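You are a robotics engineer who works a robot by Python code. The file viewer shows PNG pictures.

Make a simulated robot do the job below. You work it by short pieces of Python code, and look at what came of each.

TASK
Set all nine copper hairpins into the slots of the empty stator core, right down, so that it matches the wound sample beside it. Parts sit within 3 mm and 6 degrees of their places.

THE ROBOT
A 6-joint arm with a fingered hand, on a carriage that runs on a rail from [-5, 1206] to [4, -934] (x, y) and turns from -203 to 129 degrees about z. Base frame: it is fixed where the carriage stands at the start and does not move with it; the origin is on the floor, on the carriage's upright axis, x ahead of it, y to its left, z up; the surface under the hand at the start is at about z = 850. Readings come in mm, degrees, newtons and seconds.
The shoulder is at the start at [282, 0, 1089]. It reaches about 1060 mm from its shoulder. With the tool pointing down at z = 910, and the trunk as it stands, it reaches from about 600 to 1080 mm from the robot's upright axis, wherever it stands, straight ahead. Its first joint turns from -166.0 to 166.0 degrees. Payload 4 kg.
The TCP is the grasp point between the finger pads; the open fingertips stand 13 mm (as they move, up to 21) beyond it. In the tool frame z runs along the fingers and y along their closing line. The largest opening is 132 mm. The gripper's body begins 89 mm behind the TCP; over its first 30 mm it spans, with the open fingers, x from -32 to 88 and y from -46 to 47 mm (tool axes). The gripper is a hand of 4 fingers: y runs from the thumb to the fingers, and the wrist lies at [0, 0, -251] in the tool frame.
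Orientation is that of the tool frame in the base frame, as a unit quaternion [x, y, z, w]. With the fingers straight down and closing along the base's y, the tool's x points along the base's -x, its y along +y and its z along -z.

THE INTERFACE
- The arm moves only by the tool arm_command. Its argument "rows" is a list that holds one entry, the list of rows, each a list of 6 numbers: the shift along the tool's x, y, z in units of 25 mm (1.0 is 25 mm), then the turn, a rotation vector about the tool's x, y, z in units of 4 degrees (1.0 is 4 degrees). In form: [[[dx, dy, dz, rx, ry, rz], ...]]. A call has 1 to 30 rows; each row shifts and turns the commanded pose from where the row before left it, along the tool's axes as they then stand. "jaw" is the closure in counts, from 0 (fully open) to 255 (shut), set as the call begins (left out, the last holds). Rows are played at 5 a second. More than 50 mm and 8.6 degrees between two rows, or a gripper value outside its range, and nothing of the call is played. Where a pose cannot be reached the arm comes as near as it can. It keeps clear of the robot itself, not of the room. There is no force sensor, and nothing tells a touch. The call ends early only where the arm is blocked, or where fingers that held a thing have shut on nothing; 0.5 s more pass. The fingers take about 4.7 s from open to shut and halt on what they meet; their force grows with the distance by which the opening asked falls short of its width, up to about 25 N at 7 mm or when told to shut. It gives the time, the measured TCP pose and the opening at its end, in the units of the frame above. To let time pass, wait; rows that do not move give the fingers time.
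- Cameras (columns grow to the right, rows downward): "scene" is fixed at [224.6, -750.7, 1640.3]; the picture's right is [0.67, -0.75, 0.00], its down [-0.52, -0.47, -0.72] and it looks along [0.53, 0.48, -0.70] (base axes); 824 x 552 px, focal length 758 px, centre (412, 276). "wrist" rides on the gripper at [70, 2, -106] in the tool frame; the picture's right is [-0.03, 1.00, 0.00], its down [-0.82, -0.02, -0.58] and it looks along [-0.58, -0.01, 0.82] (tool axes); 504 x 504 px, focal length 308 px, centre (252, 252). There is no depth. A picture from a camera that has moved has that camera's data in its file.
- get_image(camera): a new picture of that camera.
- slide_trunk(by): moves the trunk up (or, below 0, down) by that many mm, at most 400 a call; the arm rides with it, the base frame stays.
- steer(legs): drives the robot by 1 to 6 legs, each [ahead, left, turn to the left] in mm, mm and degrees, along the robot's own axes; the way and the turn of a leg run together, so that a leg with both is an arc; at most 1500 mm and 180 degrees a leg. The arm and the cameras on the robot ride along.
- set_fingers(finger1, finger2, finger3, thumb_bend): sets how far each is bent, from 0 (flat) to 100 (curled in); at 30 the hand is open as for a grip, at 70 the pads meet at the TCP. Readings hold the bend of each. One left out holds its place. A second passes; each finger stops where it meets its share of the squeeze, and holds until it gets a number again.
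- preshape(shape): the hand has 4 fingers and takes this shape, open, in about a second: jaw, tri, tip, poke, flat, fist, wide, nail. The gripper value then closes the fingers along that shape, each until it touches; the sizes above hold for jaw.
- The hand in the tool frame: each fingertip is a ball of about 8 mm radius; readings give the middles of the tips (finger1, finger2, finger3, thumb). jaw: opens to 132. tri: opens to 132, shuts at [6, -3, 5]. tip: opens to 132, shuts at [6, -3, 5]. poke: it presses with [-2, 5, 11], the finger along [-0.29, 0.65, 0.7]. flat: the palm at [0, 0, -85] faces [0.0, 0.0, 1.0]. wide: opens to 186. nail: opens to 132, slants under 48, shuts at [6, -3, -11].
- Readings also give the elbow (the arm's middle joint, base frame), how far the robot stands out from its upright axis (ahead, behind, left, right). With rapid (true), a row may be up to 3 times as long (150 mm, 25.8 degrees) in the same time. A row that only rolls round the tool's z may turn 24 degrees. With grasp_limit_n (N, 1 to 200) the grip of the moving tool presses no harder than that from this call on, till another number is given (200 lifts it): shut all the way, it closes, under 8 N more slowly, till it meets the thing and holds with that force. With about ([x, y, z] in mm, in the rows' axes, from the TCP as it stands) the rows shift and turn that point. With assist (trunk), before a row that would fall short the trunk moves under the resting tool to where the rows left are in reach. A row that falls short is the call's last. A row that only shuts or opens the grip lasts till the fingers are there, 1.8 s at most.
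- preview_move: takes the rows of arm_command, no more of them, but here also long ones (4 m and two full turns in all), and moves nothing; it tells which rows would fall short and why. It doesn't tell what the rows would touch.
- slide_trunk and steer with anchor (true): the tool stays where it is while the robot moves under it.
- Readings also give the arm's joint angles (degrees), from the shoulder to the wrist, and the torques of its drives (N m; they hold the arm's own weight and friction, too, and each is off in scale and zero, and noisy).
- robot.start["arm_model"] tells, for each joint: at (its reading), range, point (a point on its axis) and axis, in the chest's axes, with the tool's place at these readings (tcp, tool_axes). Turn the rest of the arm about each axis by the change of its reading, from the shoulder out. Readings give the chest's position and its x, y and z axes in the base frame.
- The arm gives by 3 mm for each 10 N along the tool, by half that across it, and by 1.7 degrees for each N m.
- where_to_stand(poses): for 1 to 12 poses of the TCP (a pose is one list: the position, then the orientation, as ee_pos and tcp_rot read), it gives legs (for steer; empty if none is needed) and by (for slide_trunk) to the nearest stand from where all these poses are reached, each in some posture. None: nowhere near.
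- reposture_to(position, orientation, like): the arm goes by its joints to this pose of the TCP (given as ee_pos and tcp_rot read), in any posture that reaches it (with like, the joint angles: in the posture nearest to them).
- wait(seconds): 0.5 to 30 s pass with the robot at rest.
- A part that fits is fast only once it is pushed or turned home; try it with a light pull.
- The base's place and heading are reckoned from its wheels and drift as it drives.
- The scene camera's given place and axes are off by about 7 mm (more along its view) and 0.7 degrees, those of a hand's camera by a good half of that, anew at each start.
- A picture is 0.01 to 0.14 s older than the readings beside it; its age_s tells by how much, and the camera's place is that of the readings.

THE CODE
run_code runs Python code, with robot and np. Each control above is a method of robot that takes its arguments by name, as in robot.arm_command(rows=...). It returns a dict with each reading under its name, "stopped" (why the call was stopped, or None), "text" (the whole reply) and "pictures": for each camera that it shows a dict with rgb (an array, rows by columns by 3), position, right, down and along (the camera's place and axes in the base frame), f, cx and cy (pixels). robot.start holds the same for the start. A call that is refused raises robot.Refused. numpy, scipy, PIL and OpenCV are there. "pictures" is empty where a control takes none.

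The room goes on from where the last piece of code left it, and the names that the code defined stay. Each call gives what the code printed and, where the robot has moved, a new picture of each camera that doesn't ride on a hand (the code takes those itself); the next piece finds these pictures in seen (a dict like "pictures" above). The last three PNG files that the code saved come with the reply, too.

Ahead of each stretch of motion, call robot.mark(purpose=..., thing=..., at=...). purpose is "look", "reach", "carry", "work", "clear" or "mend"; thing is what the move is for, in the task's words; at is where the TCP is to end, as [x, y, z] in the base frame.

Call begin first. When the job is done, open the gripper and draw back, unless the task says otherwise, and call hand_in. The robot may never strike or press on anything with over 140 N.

Request:
begin()

```text
The code runs in /workdir/runs/start0.
time: 0.0
ee_pos: [682.2, -305.3, 1124.3]
tcp_rot: [-0.001, 1.0, 0.0, -0.001]
grip_width: 132.0
shape: jaw
bend: [30.0, 30.0, 30.0, 30.0]
fingertips: [[17.6, 73.7, 4.6], [-17.6, 73.8, 4.7], [-17.5, -73.9, 4.8], [17.6, -74.3, 5.4]]
joint angles: [37.4, 14.3, 0.0, 99.2, 0.0, 66.5, -127.4]
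joint torques: [-0.83, -16.77, 0.64, -9.79, -0.34, 0.06, -0.1]
elbow: [396.7, -86.8, 1490.6]
trunk travel left (down, up): [-404.0, 224.0]
robot x, y, heading: [3.5, -3.1, 0.2]
stands out: [742.0, 300.0, 1437.0, 1164.0]
chest position: [282.8, 0.1, 1089.6]
chest axes: [[1.0, 0.0, 0.0], [0.0, 1.0, 0.0], [0.0, 0.0, 1.0]]
at 0 s; pictures: scene
```

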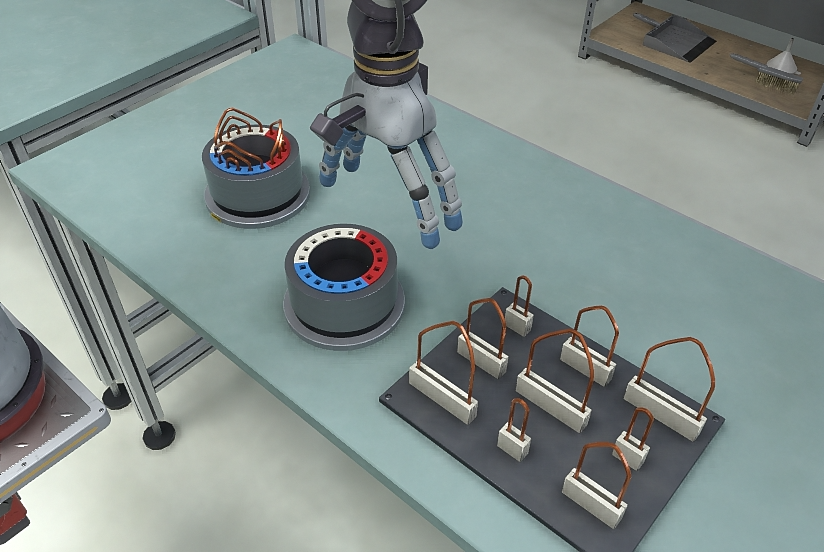

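```python
import cv2, json
from PIL import Image
print({k:v for k,v in robot.start.items() if k not in('pictures','text')})
s=robot.get_image(camera='scene'); w=robot.get_image(camera='wrist')
S0=s['pictures']['scene']; W0=w['pictures']['wrist']
for p in (S0,W0): print({k:v for k,v in p.items() if k!='rgb'})
def crop(p,x0,y0,x1,y1,k,name):
    im=p['rgb'] if isinstance(p,dict) else p
    c=cv2.resize(np.ascontiguousarray(im[y0:y1,x0:x1]),None,fx=k,fy=k,interpolation=cv2.INTER_CUBIC)
    Image.fromarray(c).save(name)
crop(S0,180,90,330,240,7,'a.png'); crop(S0,270,205,420,355,7,'b.png'); crop(W0,0,0,504,504,2,'c.png')
```

```text
{'stopped': None, 'time': 0.0, 'ee_pos': [682.2, -305.3, 1124.3], 'tcp_rot': [-0.001, 1.0, 0.0, -0.001], 'grip_width': 132.0, 'shape': 'jaw', 'bend': [30.0, 30.0, 30.0, 30.0], 'fingertips': [[17.6, 73.7, 4.6], [-17.6, 73.8, 4.7], [-17.5, -73.9, 4.8], [17.6, -74.3, 5.4]], 'joint angles': [37.4, 14.3, 0.0, 99.2, 0.0, 66.5, -127.4], 'joint torques': [-0.83, -16.77, 0.64, -9.79, -0.34, 0.06, -0.1], 'elbow': [396.7, -86.8, 1490.6], 'trunk travel left (down, up)': [-404.0, 224.0], 'robot x, y, heading': [3.5, -3.1, 0.2], 'stands out': [742.0, 300.0, 1437.0, 1164.0], 'chest position': [282.8, 0.1, 1089.6], 'chest axes': [[1.0, 0.0, 0.0], [0.0, 1.0, 0.0], [0.0, 0.0, 1.0]], 'arm_model': {'at': [37.39, 14.33, 0.0, 99.2, 0.0, 66.47, -127.38], 'range': [[-164.0, 164.0], [-84.0, 118.0], [0.0, 0.0], [2.0, 147.0], [-164.0, 164.0], [-115.0, 115.0], [-172.0, 172.0]], 'point': [[0.0, 0.0, -162.5], [0.0, 0.0, 0.0], [25.0, -19.1, 123.2], [114.2, -87.3, 400.9], [214.6, -164.0, 389.6], [400.8, -306.3, 287.5], [400.8, -306.3, 217.5]], 'axis': [[0.0, 0.0, -1.0], [0.6072, 0.7946, 0.0], [0.0, 0.0, 0.0], [0.6072, 0.7946, 0.0], [0.7285, -0.5567, -0.3992], [0.6072, 0.7946, -0.0001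], [0.0, -0.0001, -1.0]], 'slides': [False, False, False, False, False, False, False], 'tcp': [400.8, -306.3, 36.2], 'tool_axes': [[-1.0, 0.0, 0.0], [0.0, 1.0, -0.0001], [0.0, -0.0001, -1.0]]}}
{'position': array([ 224.6, -750.7, 1640.3]), 'right': array([ 0.6662, -0.7458,  0.    ]), 'down': array([-0.5208, -0.4652, -0.7157]), 'along': array([ 0.5338,  0.4768, -0.6984]), 'f': 758.3, 'cx': 412.0, 'cy': 276.0, 'age_s': 0.066}
{'position': array([ 611.6, -303.7, 1231.4]), 'right': array([2.590e-02, 9.997e-01, 8.000e-04]), 'down': array([ 0.8162, -0.0216,  0.5774]), 'along': array([ 0.5772, -0.0143, -0.8164]), 'f': 308.2, 'cx': 252.0, 'cy': 252.0, 'age_s': 0.087}
at 0 s; pictures: a.png, b.png, c.png
```

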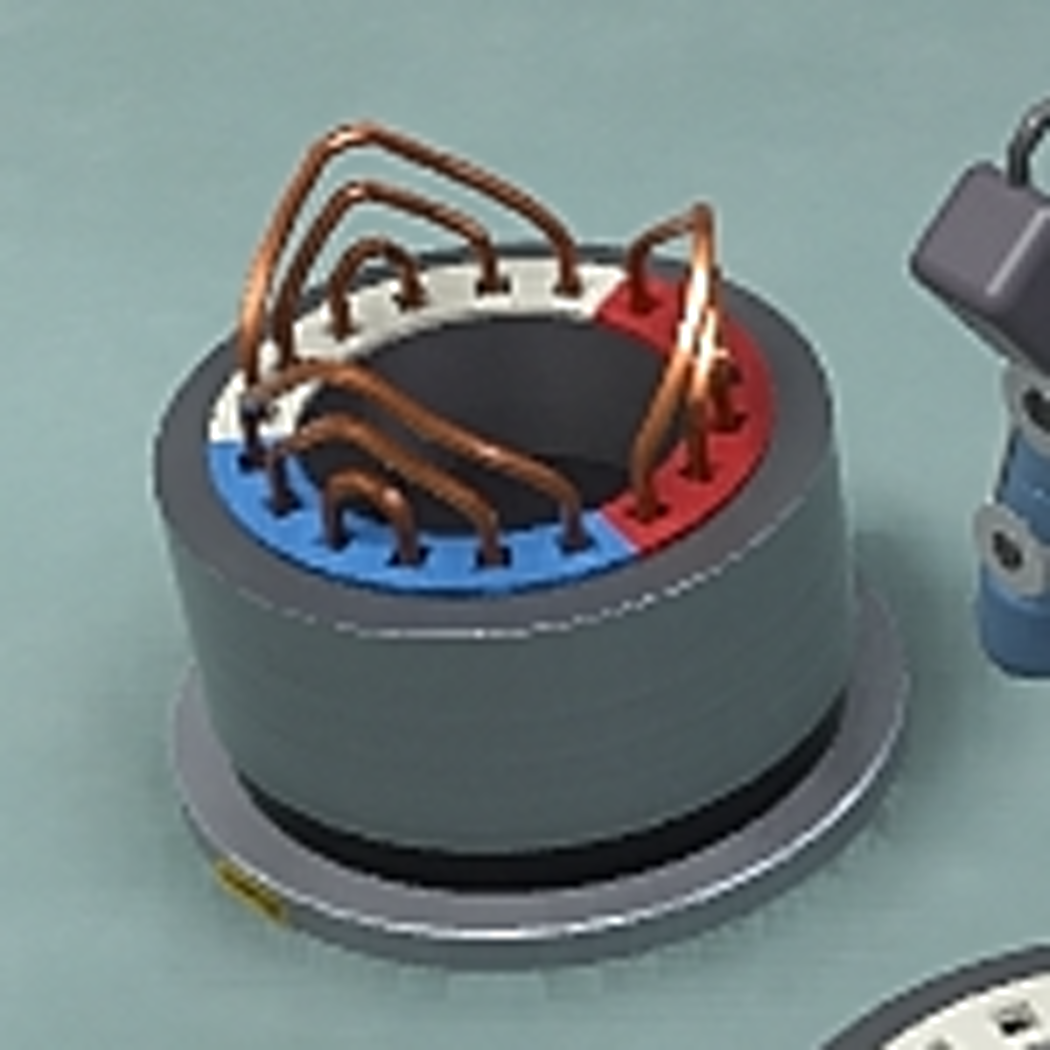

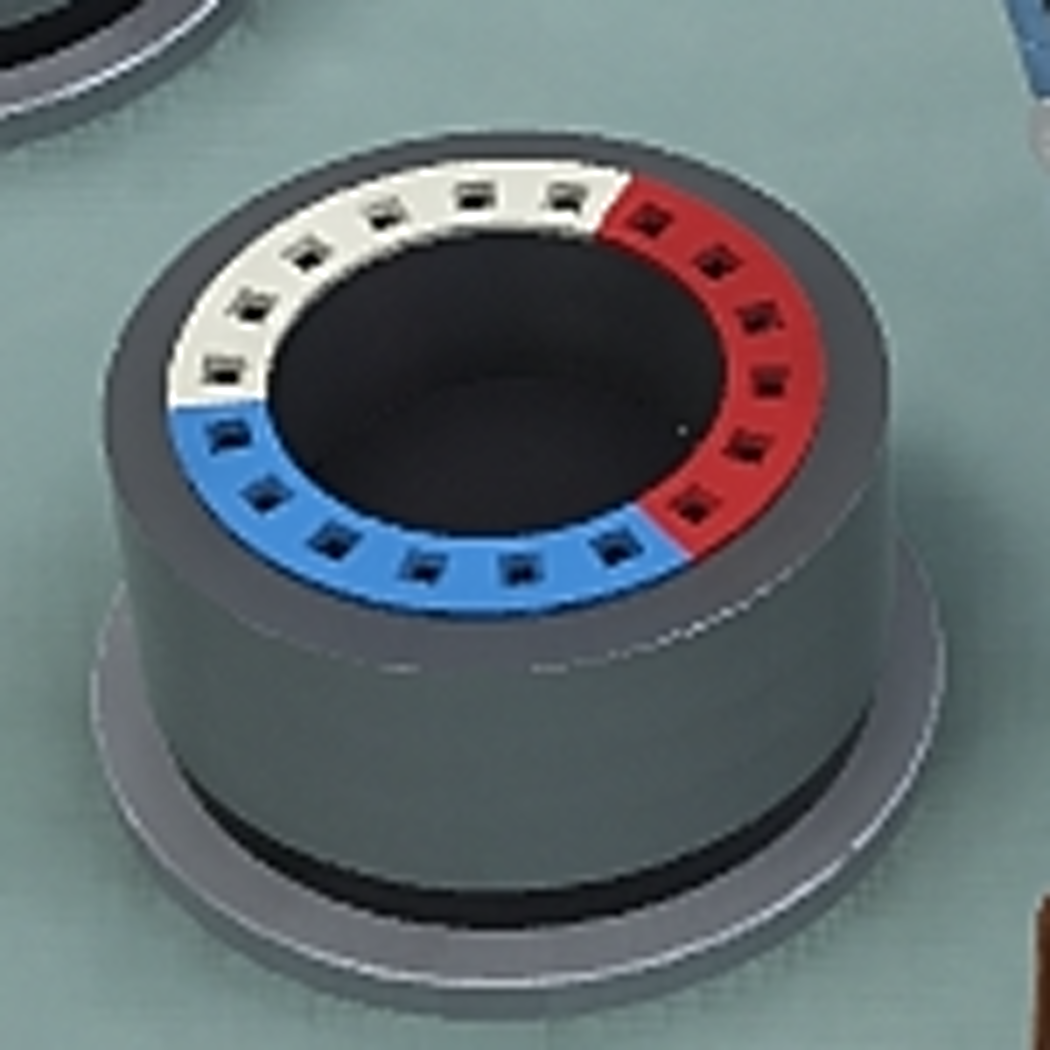

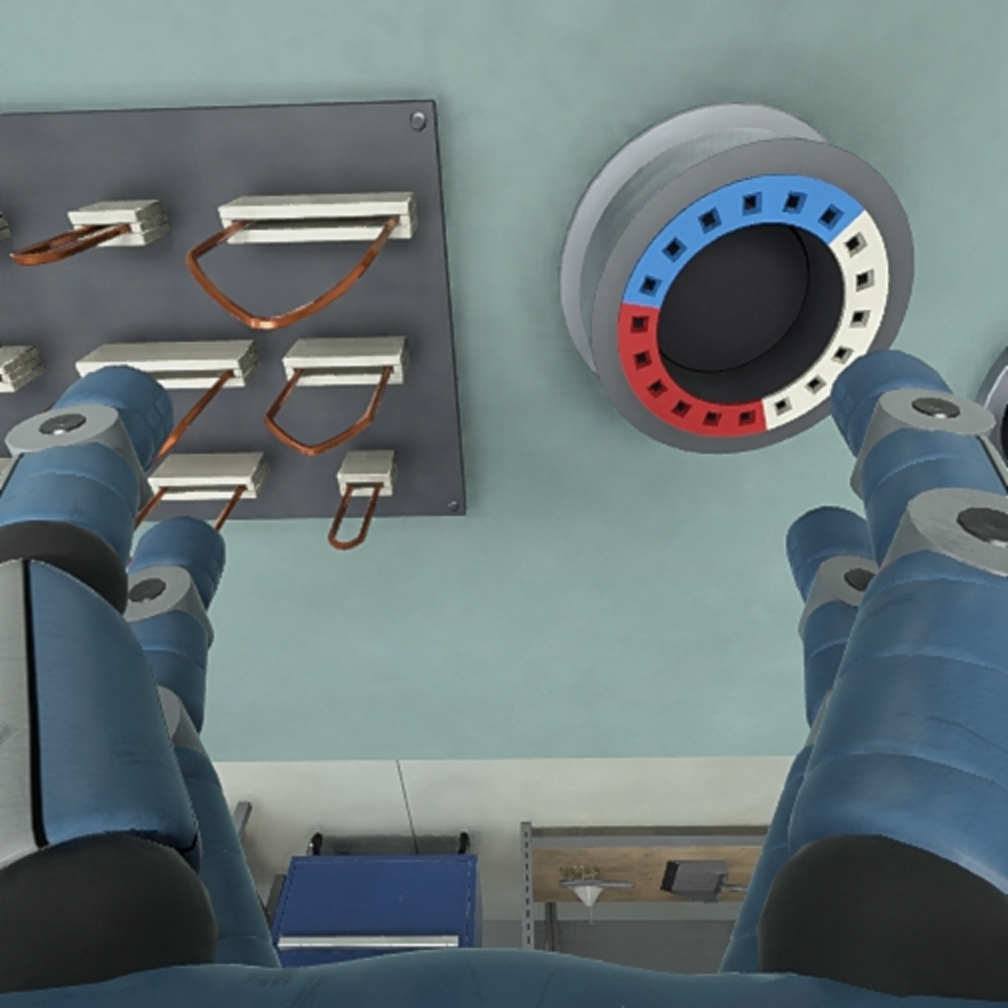

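```python
def grab(cam,n=6):
    ps=[robot.get_image(camera=cam)['pictures'][cam] for i in range(n)]
    p=dict(ps[-1]); p['f32']=np.mean([q['rgb'].astype(np.float32) for q in ps],0); p['rgb']=np.clip(p['f32']+.5,0,255).astype(np.uint8)
    p['sd']=np.std([q['rgb'].astype(np.float32) for q in ps],0).mean()
    return p
S0=grab('scene');W0=grab('wrist');print(S0['sd'],W0['sd'], robot.get_image(camera='scene').keys())
crop(S0,395,265,575,440,6,'a.png'); crop(S0,545,290,735,465,6,'b.png'); crop(S0,485,385,665,545,6,'c.png')
print(robot.get_image(camera='scene')['text'])
```

```text
0.66287553 2.3255868 dict_keys(['stopped', 'text', 'taken', 'pictures'])
taken
at 0 s; pictures: a.png, b.png, c.png
```

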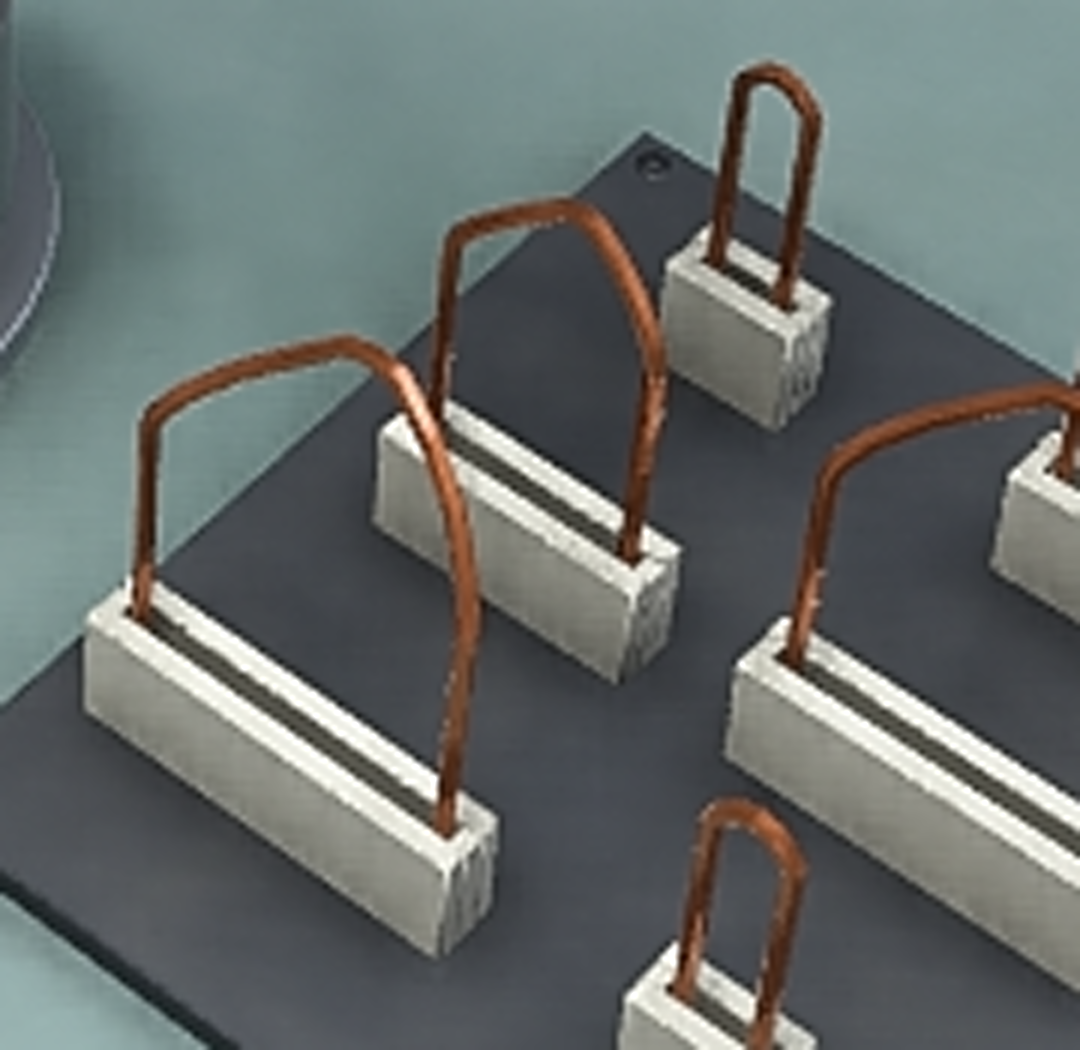

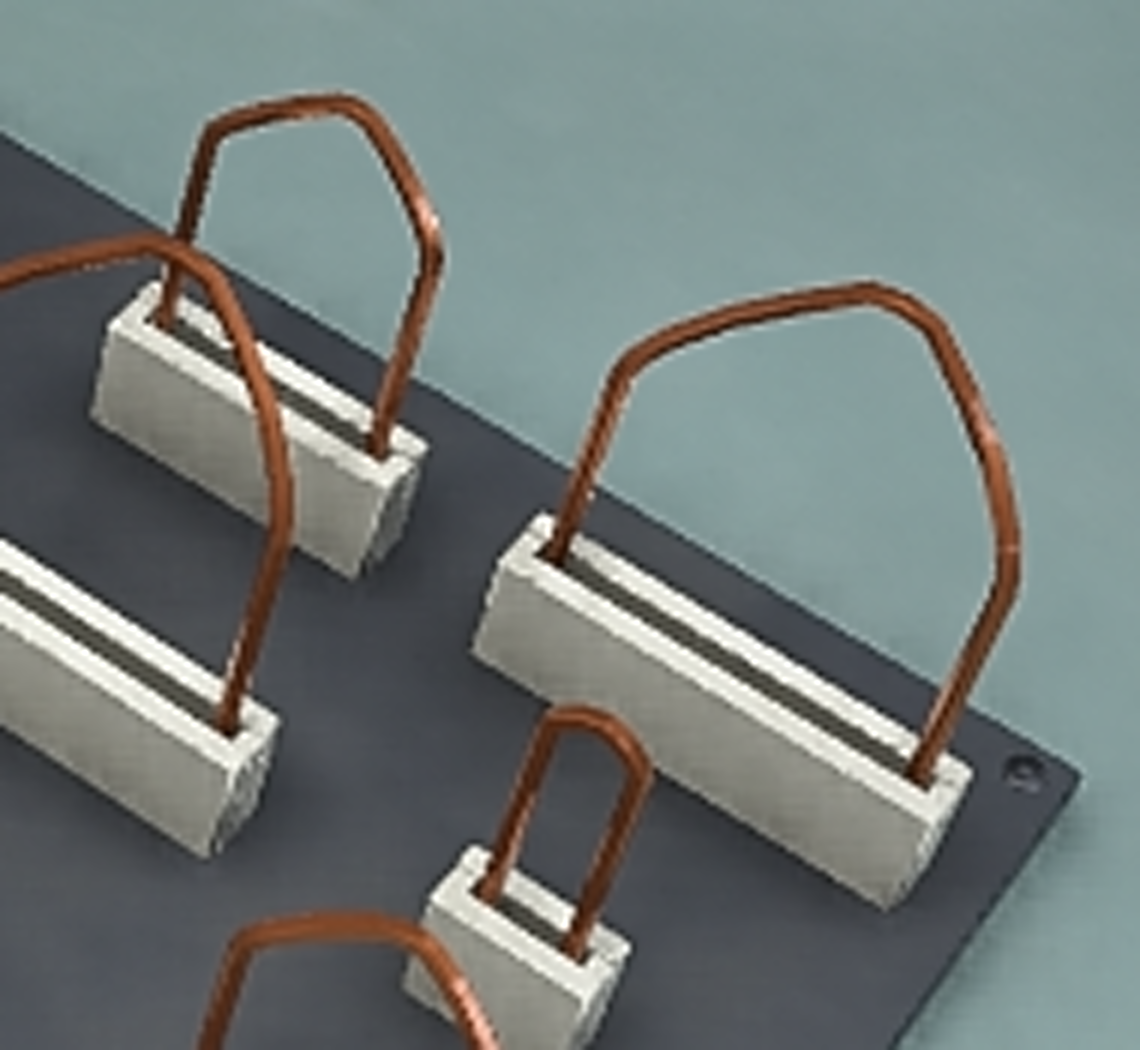

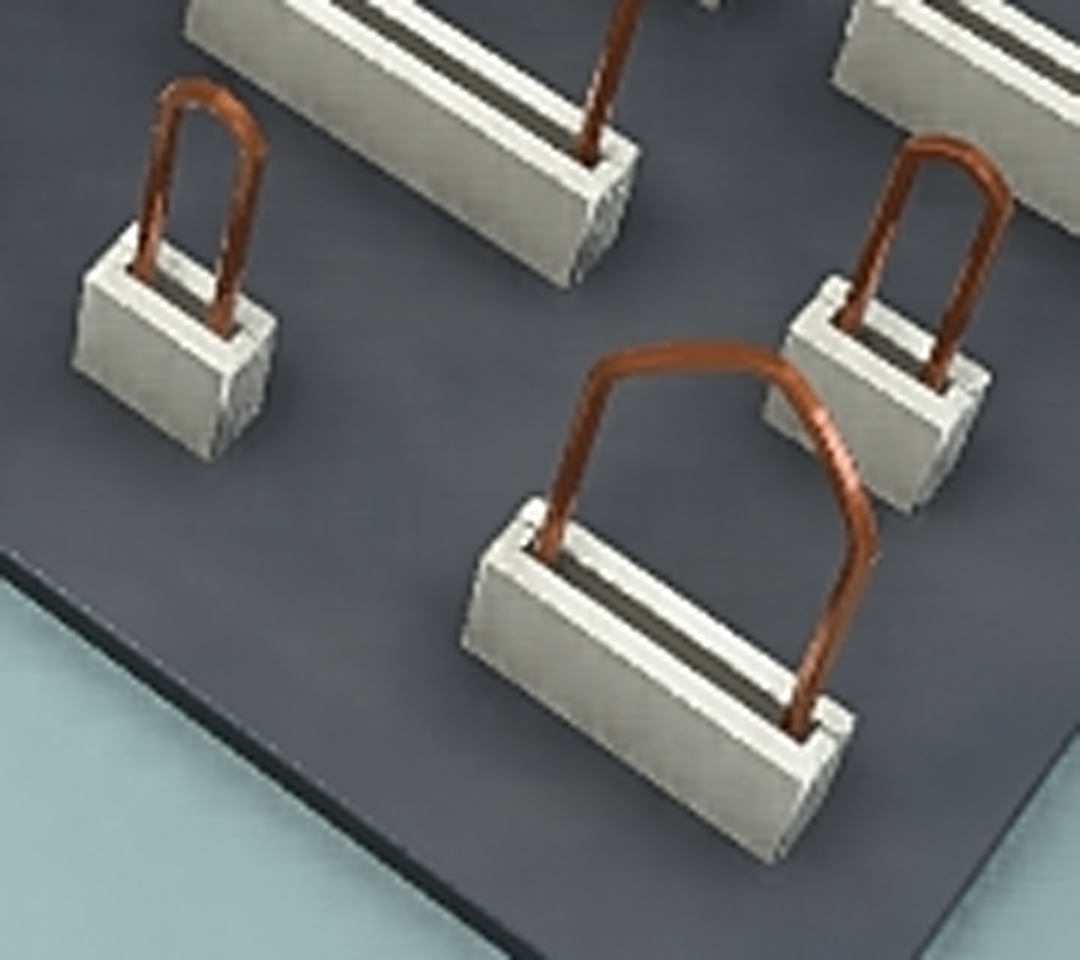

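```python
from scipy.spatial.transform import Rotation as Rot
from scipy.optimize import least_squares
np.set_printoptions(precision=2,suppress=True,linewidth=160)
def ray(p,u,v):
    d=p['along']+p['right']*(u-p['cx'])/p['f']+p['down']*(v-p['cy'])/p['f']; return d/np.linalg.norm(d)
def onz(p,u,v,z):
    d=ray(p,u,v); return p['position']+d*(z-p['position'][2])/d[2]
def proj(p,X):
    X=np.asarray(X,float)-p['position']; z=X@p['along']
    return np.stack([p['cx']+p['f']*(X@p['right'])/z,p['cy']+p['f']*(X@p['down'])/z],-1)
def tri(obs):
    A=np.zeros((3,3));b=np.zeros(3)
    for p,u,v in obs:
        d=ray(p,u,v);M=np.eye(3)-np.outer(d,d);A+=M;b+=M@p['position']
    X=np.linalg.solve(A,b)
    return X,[np.linalg.norm(np.cross(X-p['position'],ray(p,u,v))) for p,u,v in obs]
# continuous pixel coords (corner origin)
sb=lambda x,y:(270+x/7,205+y/7)
Ss=[sb(*q) for q in [(617,547),(521,569),(423,568),(334,541),(266,493),(228,435),(223,370),(252,305),(308,254),(385,214),(475,195),(567,197),(651,219),(717,261),(759,317),(768,381),(748,446),(694,504)]]
Ws=[(x/2,y/2) for x,y in [(650,286),(673,248),(709,219),(751,203),(794,202),(831,216),(855,243),(864,279),(859,317),(842,354),(815,384),(782,405),(747,417),(712,417),(681,408),(657,387),(642,358),(639,323)]]
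P=[]
for a,b in zip(Ss,Ws):
    X,e=tri([(S0,*a),(W0,*b)]);P.append(X);print(X,np.array(e))
P=np.array(P);c=P.mean(0);print(c,np.linalg.norm(P-c,axis=1),np.degrees(np.arctan2(*(P-c)[:,1::-1].T)))
sa=lambda x,y:(395+x/6,265+y/6)
for n,a,b in [('L top',sa(375,355),(266,324)),('L leg+',sa(140,615),(394,222)),('L leg-',sa(446,832),(241,225)),('M top',sa(583,211),(312,450)),('S top',sa(778,75),(344,545)),('plate corner',sa(645,132),(465,515)),('screw',sa(652,163),(454,507)),('screw2',(388.5,398),(418,121)),('Ssh+',sa(742,85),(361,535))]:
    X,e=tri([(S0,*a),(W0,b[0]/2,b[1]/2)]);print(n,X,np.array(e))
crop(W0,270,40,470,240,5,'a.png');crop(W0,0,80,240,290,5,'b.png');crop(S0,300,40,480,260,5,'c.png')
```

```text
[ 690.73 -242.02  957.65] [0.1 0.1]
[ 674.69 -234.1   958.75] [0.32 0.32]
[ 663.73 -220.38  958.01] [0.69 0.69]
[ 657.77 -204.08  958.4 ] [1.25 1.25]
[ 657.49 -186.87  959.44] [1.65 1.65]
[ 663.07 -170.54  959.68] [1.72 1.72]
[ 673.28 -158.44  961.49] [1.88 1.88]
[ 686.97 -152.09  964.87] [1.93 1.93]
[ 702.65 -150.59  966.68] [1.65 1.65]
[ 718.36 -155.05  969.39] [1.26 1.26]
[ 732.17 -164.66  970.96] [0.58 0.58]
[ 743.07 -177.58  970.73] [0.19 0.19]
[ 750.8  -191.68  968.06] [0.71 0.71]
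[ 751.91 -207.62  965.79] [1.05 1.05]
[ 748.18 -222.21  962.78] [0.97 0.97]
[ 737.46 -234.72  961.5 ] [0.93 0.93]
[ 723.34 -243.01  960.11] [0.88 0.88]
[ 706.77 -245.66  959.15] [0.44 0.44]
[ 704.58 -197.85  962.97] [46.59 47.17 46.92 47.44 48.48 49.79 50.35 49.07 47.45 45.42 43.89 44.19 46.91 48.41 49.94 49.43 48.98 48.01] [-107.41 -129.51 -151.12 -172.43  166.87  146.66  128.46  111.05   92.34   72.15   50.26   27.77    7.6   -11.67  -29.2   -48.27  -67.44  -87.38]
L top [ 693.1  -400.1   992.78] [1.9 1.9]
L leg+ [ 673.05 -359.95  900.82] [0.6 0.6]
L leg- [ 674.45 -439.01  895.41] [1.71 1.71]
M top [ 760.05 -399.37  978.53] [2.99 2.99]
S top [ 830.01 -399.08  964.68] [3.35 3.35]
plate corner [ 876.74 -338.84  873.42] [2.52 2.52]
screw [ 869.41 -346.3   873.52] [2.57 2.57]
screw2 [ 632.18 -347.13  867.95] [0.05 0.05]
Ssh+ [ 829.41 -390.97  956.8 ] [3.44 3.44]
at 0 s; pictures: a.png, b.png, c.png
```

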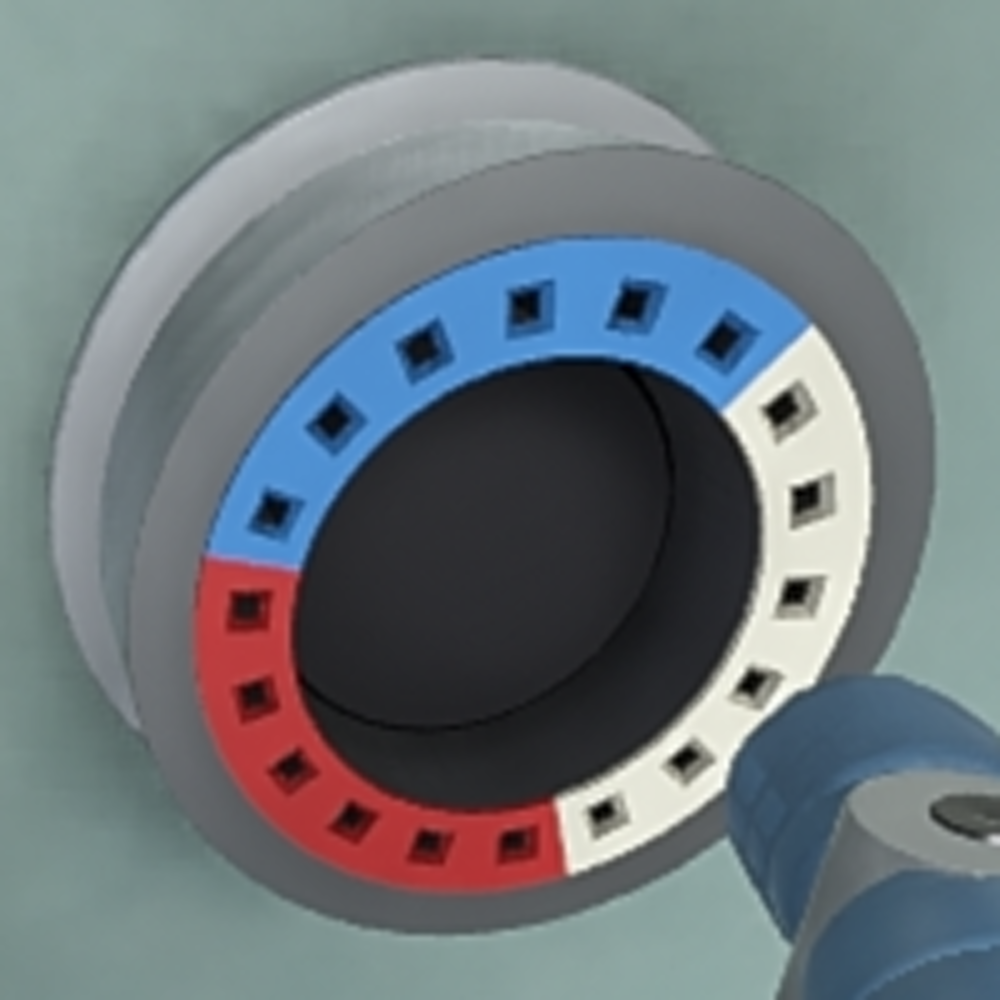

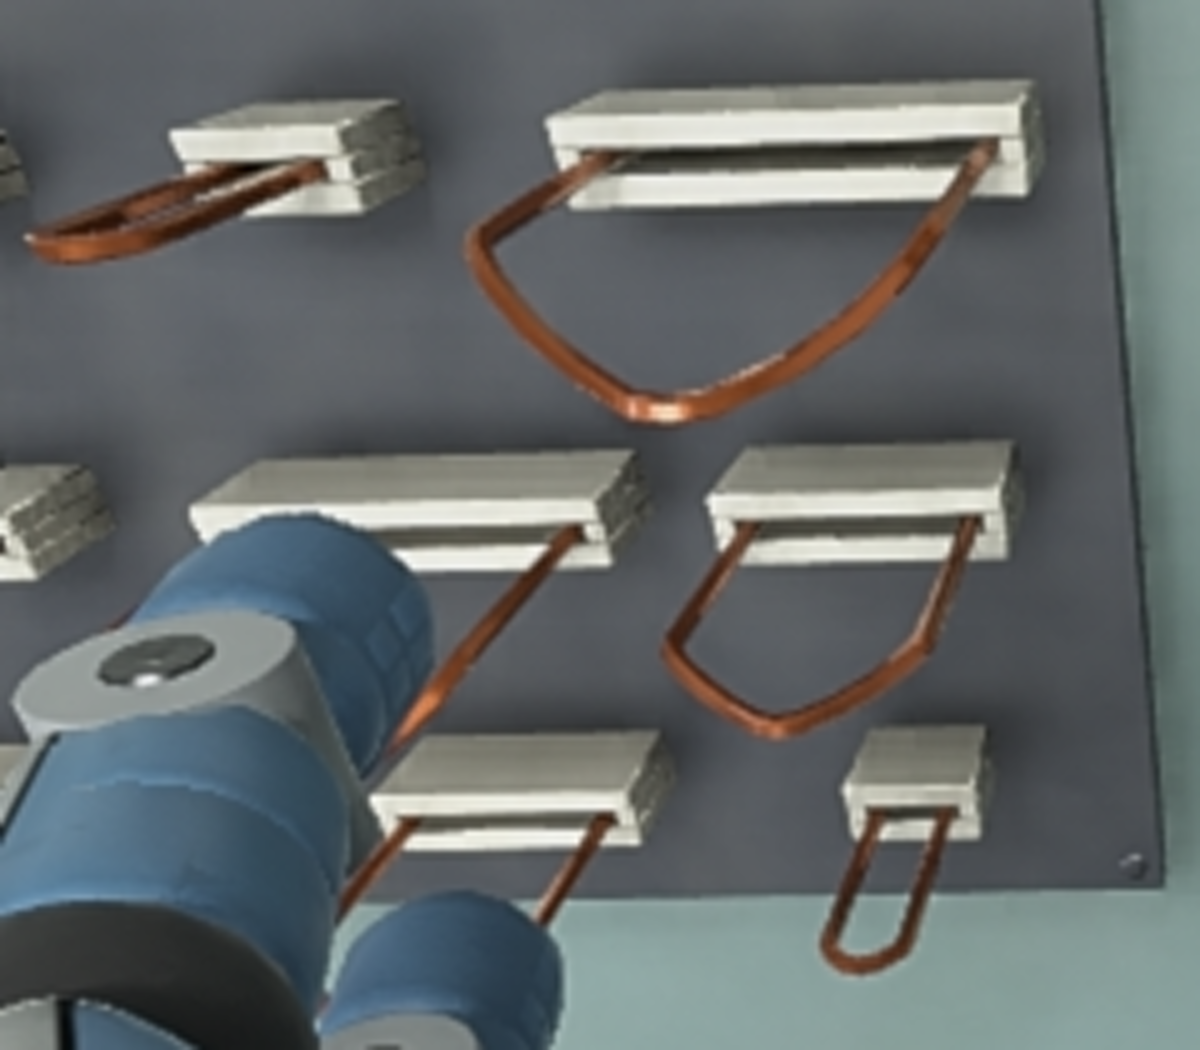

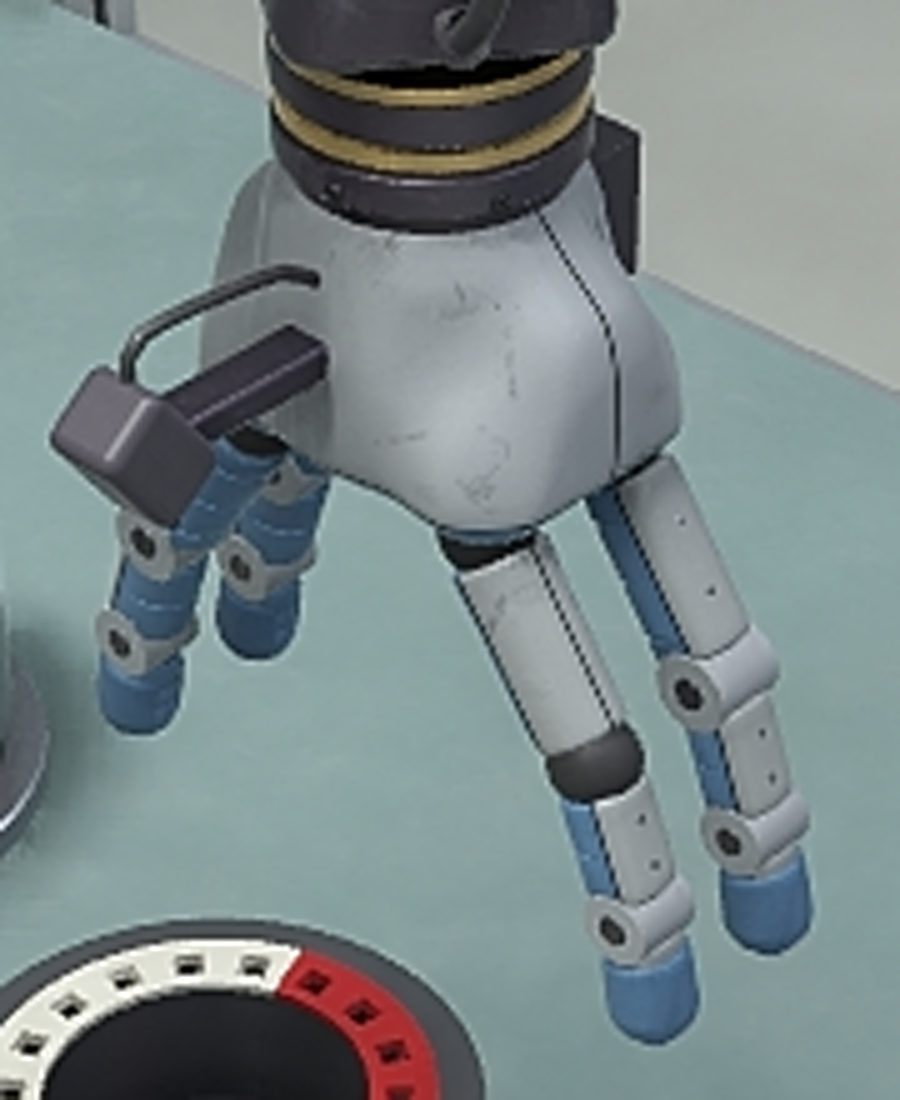

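```python
import time, os; print(os.cpu_count())
from scipy.ndimage import map_coordinates, gaussian_filter1d
def samp(im,uv,order=1):
    uv=np.asarray(uv); co=[uv[...,1]-.5,uv[...,0]-.5]
    if im.ndim==2: return map_coordinates(im,co,order=order,mode='nearest')
    return np.stack([map_coordinates(im[...,k],co,order=order,mode='nearest') for k in range(im.shape[2])],-1)
def edge_search(im,uv,nrm,L=3.0,h=1.5):
    # subpixel edge along the normal: returns offset, contrast, colours either side
    t=np.arange(-L-h,L+h+1e-6,0.125); pr=samp(im,uv[:,None]+t[None,:,None]*nrm[:,None])
    g=np.linalg.norm(gaussian_filter1d(pr,4,axis=1,order=1),axis=2); m=int(h/0.125)
    k=g[:,m:-m].argmax(1)+m; off=[];con=[];A=[];B=[]
    for i,kk in enumerate(k):
        seg=pr[i,kk-m:kk+m+1];a=seg[0];b=seg[-1];d=b-a;n=d@d+1e-9
        fr=(seg-a)@d/n; off.append(t[kk]+h-(fr[1:]+fr[:-1]).sum()/2*0.125);con.append(n**.5);A.append(a);B.append(b)
    return np.array(off),np.array(con),np.array(A),np.array(B)
def linecheck(p,a,b,n=60):
    a=np.array(a,float);b=np.array(b,float);s=np.linspace(0,1,n);uv=a+s[:,None]*(b-a);d=(b-a)/np.linalg.norm(b-a);nr=np.tile([-d[1],d[0]],(n,1))
    o,c,_,_=edge_search(p['f32'],uv,nr,L=4)
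    r=least_squares(lambda q:np.polyval(q,2*s-1)-o,[0,0,0],loss='soft_l1',f_scale=.1)
    print(a,b,'quad',r.x,'mad',np.median(abs(r.fun)))
linecheck(S0,(12,178),(465,548));linecheck(S0,(445,106),(820,280));linecheck(S0,(383,403),(575,547))
linecheck(W0,(3,57),(215,50));linecheck(W0,(218,53),(233,255));linecheck(W0,(112,380),(395,378))
```

```text
2
[ 12. 178.] [465. 548.] quad [-0.62  2.85  0.73] mad 2.3779339954800705
[445. 106.] [820. 280.] quad [ 0.09  1.23 -2.55] mad 0.05666524049327415
[383. 403.] [575. 547.] quad [-0.02 -0.1   1.2 ] mad 0.054206164494637665
[ 3. 57.] [215.  50.] quad [-0.12 -0.06 -0.62] mad 0.12207243146574148
[218.  53.] [233. 255.] quad [ 0.14 -0.24 -0.72] mad 0.154815507341514
[112. 380.] [395. 378.] quad [ 0.   -0.53  0.49] mad 0.051497288564994415
at 0 s; pictures: none, as the robot has not moved
```

```python
open('lib.py','w').write('')
def orth(M):
    U,_,Vt=np.linalg.svd(M);return U@Vt
def camR(p): return orth(np.stack([p['right'],p['down'],p['along']],1))
def corr(p,d):  # correction in the camera's own frame: d[:3] mm, d[3:] deg
    R=camR(p);R2=R@Rot.from_rotvec(np.radians(d[3:6])).as_matrix();q=dict(p)
    q['position']=p['position']+R@d[:3];q['right'],q['down'],q['along']=R2.T;return q
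def rz(a):
    a=np.radians(a);return np.array([[np.cos(a),-np.sin(a),0],[np.sin(a),np.cos(a),0],[0,0,1]])
R0=Rot.from_quat(robot.start['tcp_rot']).as_matrix();p0=np.array(robot.start['ee_pos'])
tips=np.array([[17.6,74,5],[-17.6,74,5],[-17.6,-74,5],[17.6,-74,5]])@R0.T+p0
tip_px=np.array([(139,693),(258,619),(767,910),(652,998)])/5+[300,40]
print(proj(S0,tips)-tip_px)
wa=lambda x,y:(270+x/5,40+y/5); wb=lambda x,y:(x/5,80+y/5)
Ws=np.array([wa(*q) for q in [(276,513),(336,423),(426,349),(531,307),(637,306),(729,342),(789,409),(812,498),(801,595),(757,686),(689,762),(606,815),(518,844),(431,845),(353,820),(293,770),(255,697),(249,609)]])
Ss=np.array(Ss)
def f(x):
    s=corr(S0,x[:6]);w=corr(W0,x[6:12]);cx,cy,zt,ph,r=x[12:17]
    a=np.radians(ph-20*np.arange(18));X=np.stack([cx+r*np.cos(a),cy+r*np.sin(a),zt+0*a],1)
    px,py,pz,pa,lx,ly=x[17:23];C=np.array([[lx,ly,0],[-lx,ly,0],[lx,-ly,0]])@rz(pa).T+[px,py,pz]
    return np.concatenate([(proj(s,X)-Ss).ravel()/.3,(proj(w,X)-Ws).ravel()/.3,(proj(s,tips)-tip_px).ravel()/.7,
      (proj(s,C)-[sa(645,132),(379.3,398),(545+1082/6,290+773/6)]).ravel()/.5,(proj(w,C[:2])-[wb(1165,887),(217.5,50)]).ravel()/.5,
      x[:3]/[4,4,7],x[3:6]/.45,x[6:9]/2.5,x[9:12]/.25])
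r=least_squares(f,np.r_[np.zeros(12),705,-197,955,-110,48,755,-500,860,0,125,160]);x=r.x
print(x);print(np.sqrt(np.diag(np.linalg.inv(r.jac.T@r.jac))));print(r.fun)
X0=x.copy()
```

```text
[[-0.32  9.74]
 [-1.76 10.4 ]
 [-3.56  8.73]
 [-2.51  7.93]]
[  -4.83    0.29   11.07   -0.59    0.18   -0.15   -0.03   -3.25    0.44    0.17   -0.01   -0.34  708.06 -190.8   941.49 -109.69   51.63  750.28 -507.46
  859.11    0.31  128.77  168.32]
[2.46 2.08 4.02 0.15 0.17 0.16 1.79 1.14 2.05 0.16 0.17 0.18 1.95 2.27 2.93 0.19 0.37 2.44 1.51 3.6  0.21 1.   1.23]
[-0.7  -0.09 -0.26 -0.06 -0.45 -0.56 -0.26 -0.04  0.09  0.9   0.2   0.08  0.42 -0.17 -0.02  0.66  0.11 -0.63  0.25  0.12 -0.06  0.01 -0.26 -0.07 -0.32  0.26
  0.08 -0.06  0.01 -0.17  1.06 -0.1   0.14 -0.06  0.36 -0.1  -0.1   0.21  0.32 -0.57 -0.34  0.2   0.22  0.25  0.56 -1.1  -0.63 -0.77 -0.24  0.59  0.5   0.86
 -0.44  0.23 -0.37 -0.2  -0.07 -0.7   0.3  -0.14 -0.2  -0.31 -0.15  0.32  0.23  0.35 -0.16  0.1   0.66  0.49  0.04  0.1   0.93  0.18 -0.73  0.94 -0.88  0.11
  0.27 -0.78  0.41  0.28 -0.83 -0.19  0.1  -0.16  0.24 -0.36 -0.41  0.34 -1.21  0.07  1.58 -1.31  0.4  -0.34 -0.01 -1.3   0.18  0.68 -0.04 -1.38]
at 0 s; pictures: none, as the robot has not moved
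```

```python
dS=X0[:6].copy();dW=X0[6:12].copy();Sc=corr(S0,dS);Wc=corr(W0,dW)
for n,a,b in [('L top',sa(375,355),wb(662,408)),('L leg+',sa(140,613),wb(988,150)),('L leg-',sa(447,828),wb(605,160)),('Lsh+',sa(153,415),wb(900,280)),('Lsh-',sa(469,625),wb(478,245)),('M top',sa(580,212),wb(775,727)),('Msh+',sa(455,240),wb(925,648)),('Msh-',sa(657,368),wb(672,648)),('S top',sa(780,76),wb(862,965)),('hold corner',sa(85,618),wb(1026,106)),('hold corner',sa(447,868),wb(546,118)),('hold corner',sa(497,822),wb(572,208))]:
    X,e=tri([(Sc,*a),(Wc,*b)]);print(n,X,np.array(e))
s2=lambda x,y:(545+x/6,290+y/6); s3=lambda x,y:(485+x/6,385+y/6)
legs={'L1':(sa(140,613),sa(447,828)),'M1':(sa(434,425),sa(629,553)),'S1':(sa(715,262),sa(784,302)),'S2':(s3(143,272),s3(222,328)),'L2':(sa(793,660),s2(226,728)),'M2':(s2(166,320),s2(377,452)),'M3':(s3(545,553),s3(796,730)),'S3':(s3(847,323),s3(935,382)),'L3':(s2(553,557),s2(918,778))}
for k,(a,b) in legs.items():
    A=onz(Sc,*a,889);B=onz(Sc,*b,889);print(k,(A+B)/2,np.linalg.norm(A-B),np.degrees(np.arctan2(-(A-B)[0],(A-B)[1])))
```

```text
L top [ 689.82 -401.83  985.95] [0.01 0.01]
L leg+ [ 669.93 -361.05  891.71] [0.22 0.22]
L leg- [ 671.18 -440.47  889.07] [0.78 0.78]
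Lsh+ [ 674.18 -365.25  956.82] [4.36 4.36]
Lsh- [ 672.54 -440.32  952.48] [0.53 0.53]
M top [ 756.66 -400.83  972.05] [0.11 0.11]
Msh+ [ 751.44 -375.08  949.76] [0.36 0.36]
Msh- [ 751.03 -426.62  949.32] [0.01 0.01]
S top [ 828.83 -399.82  955.86] [0.08 0.08]
hold corner [ 662.25 -352.71  890.24] [0.24 0.24]
hold corner [ 661.96 -448.23  893.1 ] [0.18 0.18]
hold corner [ 678.75 -448.19  891.34] [0.37 0.37]
L1 [ 671.89 -400.21  889.  ] 80.93631711845727 0.18209041076337212
M1 [ 752.12 -399.14  889.  ] 52.40660524034902 -0.17847934036184024
S1 [ 831.28 -398.76  889.  ] 18.432271114267216 1.487665804478051
S2 [ 672.41 -507.78  889.  ] 18.71213444545403 -0.19898353441100153
L2 [ 751.97 -507.4   889.  ] 80.1790145104264 -0.09846882849143078
M2 [ 831.9  -507.04  889.  ] 52.306746831861616 -0.9464353532690977
M3 [ 672.79 -615.74  889.  ] 52.621788658082316 -0.05207990521286119
S3 [ 752.79 -614.8   889.  ] 19.086435868420853 -0.9408707299630231
L3 [ 832.02 -614.25  889.  ] 80.22367575039821 0.13386684949822913
at 0 s; pictures: none, as the robot has not moved
```

```python
RS=52.0
TH={'S':10.,'M':30.,'L':50.}
def hp_pts(kind,Hc,leg=60,flat=6.,n=12,R=None):
    # frame: origin at mid-chord at shoulder height, bow along +x, legs at +-y
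    R=R or RS;th=np.radians(TH[kind]);a=np.linspace(-th,th,2*n+1);af=min(flat/R,th*.5)
    z=Hc*np.clip((th-abs(a))/(th-af),0,1)
    C=np.stack([R*(np.cos(a)-np.cos(th)),R*np.sin(a),z],1)
    zz=np.linspace(-leg,0,12)[:-1]
    return np.vstack([[[0,C[0,1],q] for q in zz],C,[[0,C[-1,1],q] for q in zz[::-1]]])
def overlay(p,curves,box,k,name,pts=(),cols=None):
    x0,y0,x1,y1=[int(v) for v in box];x0=max(x0,0);y0=max(y0,0);c=cv2.resize(np.ascontiguousarray(p['rgb'][y0:y1,x0:x1]),None,fx=k,fy=k,interpolation=cv2.INTER_CUBIC)
    for i,X in enumerate(curves):
        uv=((proj(p,X)-[x0,y0])*k-.5)*16
        cv2.polylines(c,[uv.astype(np.int32)],False,(0,255,0) if cols is None else cols[i],1,cv2.LINE_AA,4)
    for q in pts: cv2.circle(c,tuple(int(v) for v in ((np.array(q)-[x0,y0])*k-.5)*16),24,(255,255,0),-1,cv2.LINE_AA,4)
    if name: Image.fromarray(c).save(name)
    return c
HC={'S':7,'M':22,'L':36};cur=[];HP={}
for k,(a,b) in legs.items():
    m=(onz(Sc,*a,890)+onz(Sc,*b,890))/2;m[2]=950;HP[k]=m;cur.append(hp_pts(k[0],HC[k[0]])+m)
overlay(Sc,cur,(395,265,735,535),4,'a.png');overlay(Wc,cur,(0,80,240,290),5,'b.png')
```

```text
at 0 s; pictures: a.png, b.png
```

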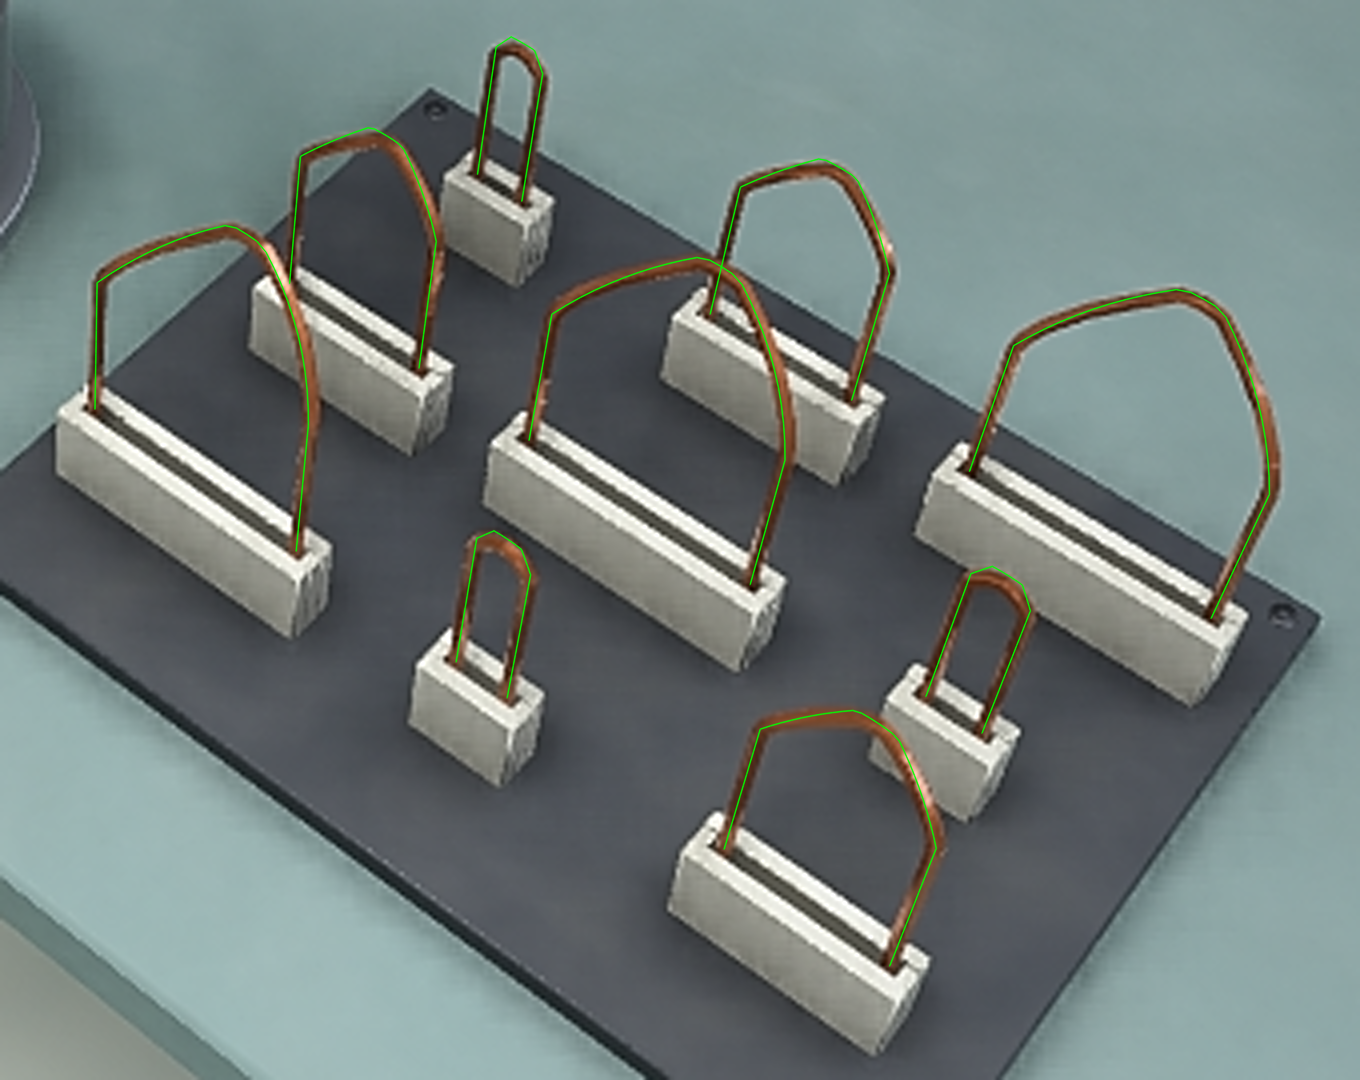

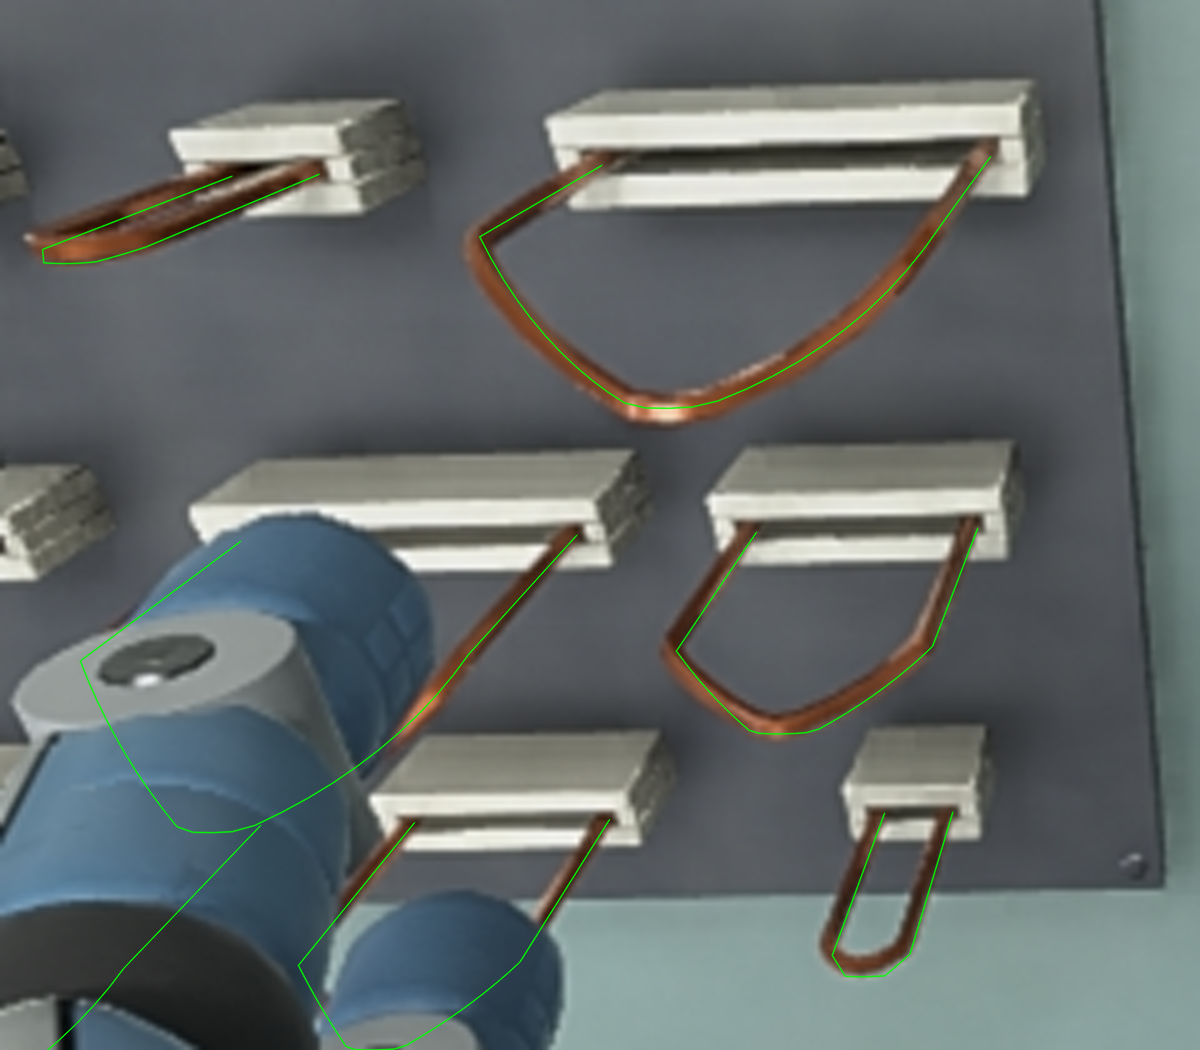

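```python
sm=lambda x,y:(180+x/7,90+y/7)
sp={0:sm(574,543),1:sm(491,556),2:sm(411,556),3:sm(340,539),4:sm(284,505),5:sm(253,460),8:sm(343,328),9:sm(412,298),10:sm(492,286),11:sm(570,288),12:sm(642,305),15:sm(729,421),16:sm(701,470),17:sm(648,512)}
def f(x):
    a=np.radians(x[2]-20*np.array(list(sp)));X=np.stack([x[0]+RS*np.cos(a),x[1]+RS*np.sin(a),941.5+0*a],1);return (proj(Sc,X)-np.array(list(sp.values()))).ravel()
r=least_squares(f,[705,20,-110]);print(r.x,r.fun);SM=r.x
HC={'S':6,'M':21,'L':36}
def seated(kind,c,ang,zs,leg=8):
    P=hp_pts(kind,HC[kind],leg=leg)+[RS*np.cos(np.radians(TH[kind])),0,0];return P@rz(ang).T+[c[0],c[1],zs]
cur=[seated(k,SM,SM[2]-50-120*g,941.5+10,10) for k in 'SML' for g in range(3)]
overlay(Sc,cur,(195,98,305,190),10,'a.png')
def circ(c,r,z,n=90):
    a=np.linspace(0,2*np.pi,n);return np.stack([c[0]+r*np.cos(a),c[1]+r*np.sin(a),z+0*a],1)
c=X0[12:14]
cur=[circ(c,43,941.5),circ(c,61,941.5),circ(c,73,940),circ(c,73,880),circ(c,86,858),circ(c,86,850)]
overlay(Sc,cur,(270,205,420,355),7,'b.png');overlay(Wc,cur,(270,40,470,240),5,'c.png')
```

```text
[ 785.9    88.33 -109.58] [ 0.37 -0.05  0.28  0.38 -0.29  0.17 -0.62 -0.08 -0.21 -0.    0.41  0.21 -0.08 -0.06  0.15  0.17  0.03 -0.15  0.17 -0.25 -0.11 -0.28 -0.27  0.08  0.02 -0.12
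  0.14 -0.09]
at 0 s; pictures: a.png, b.png, c.png
```

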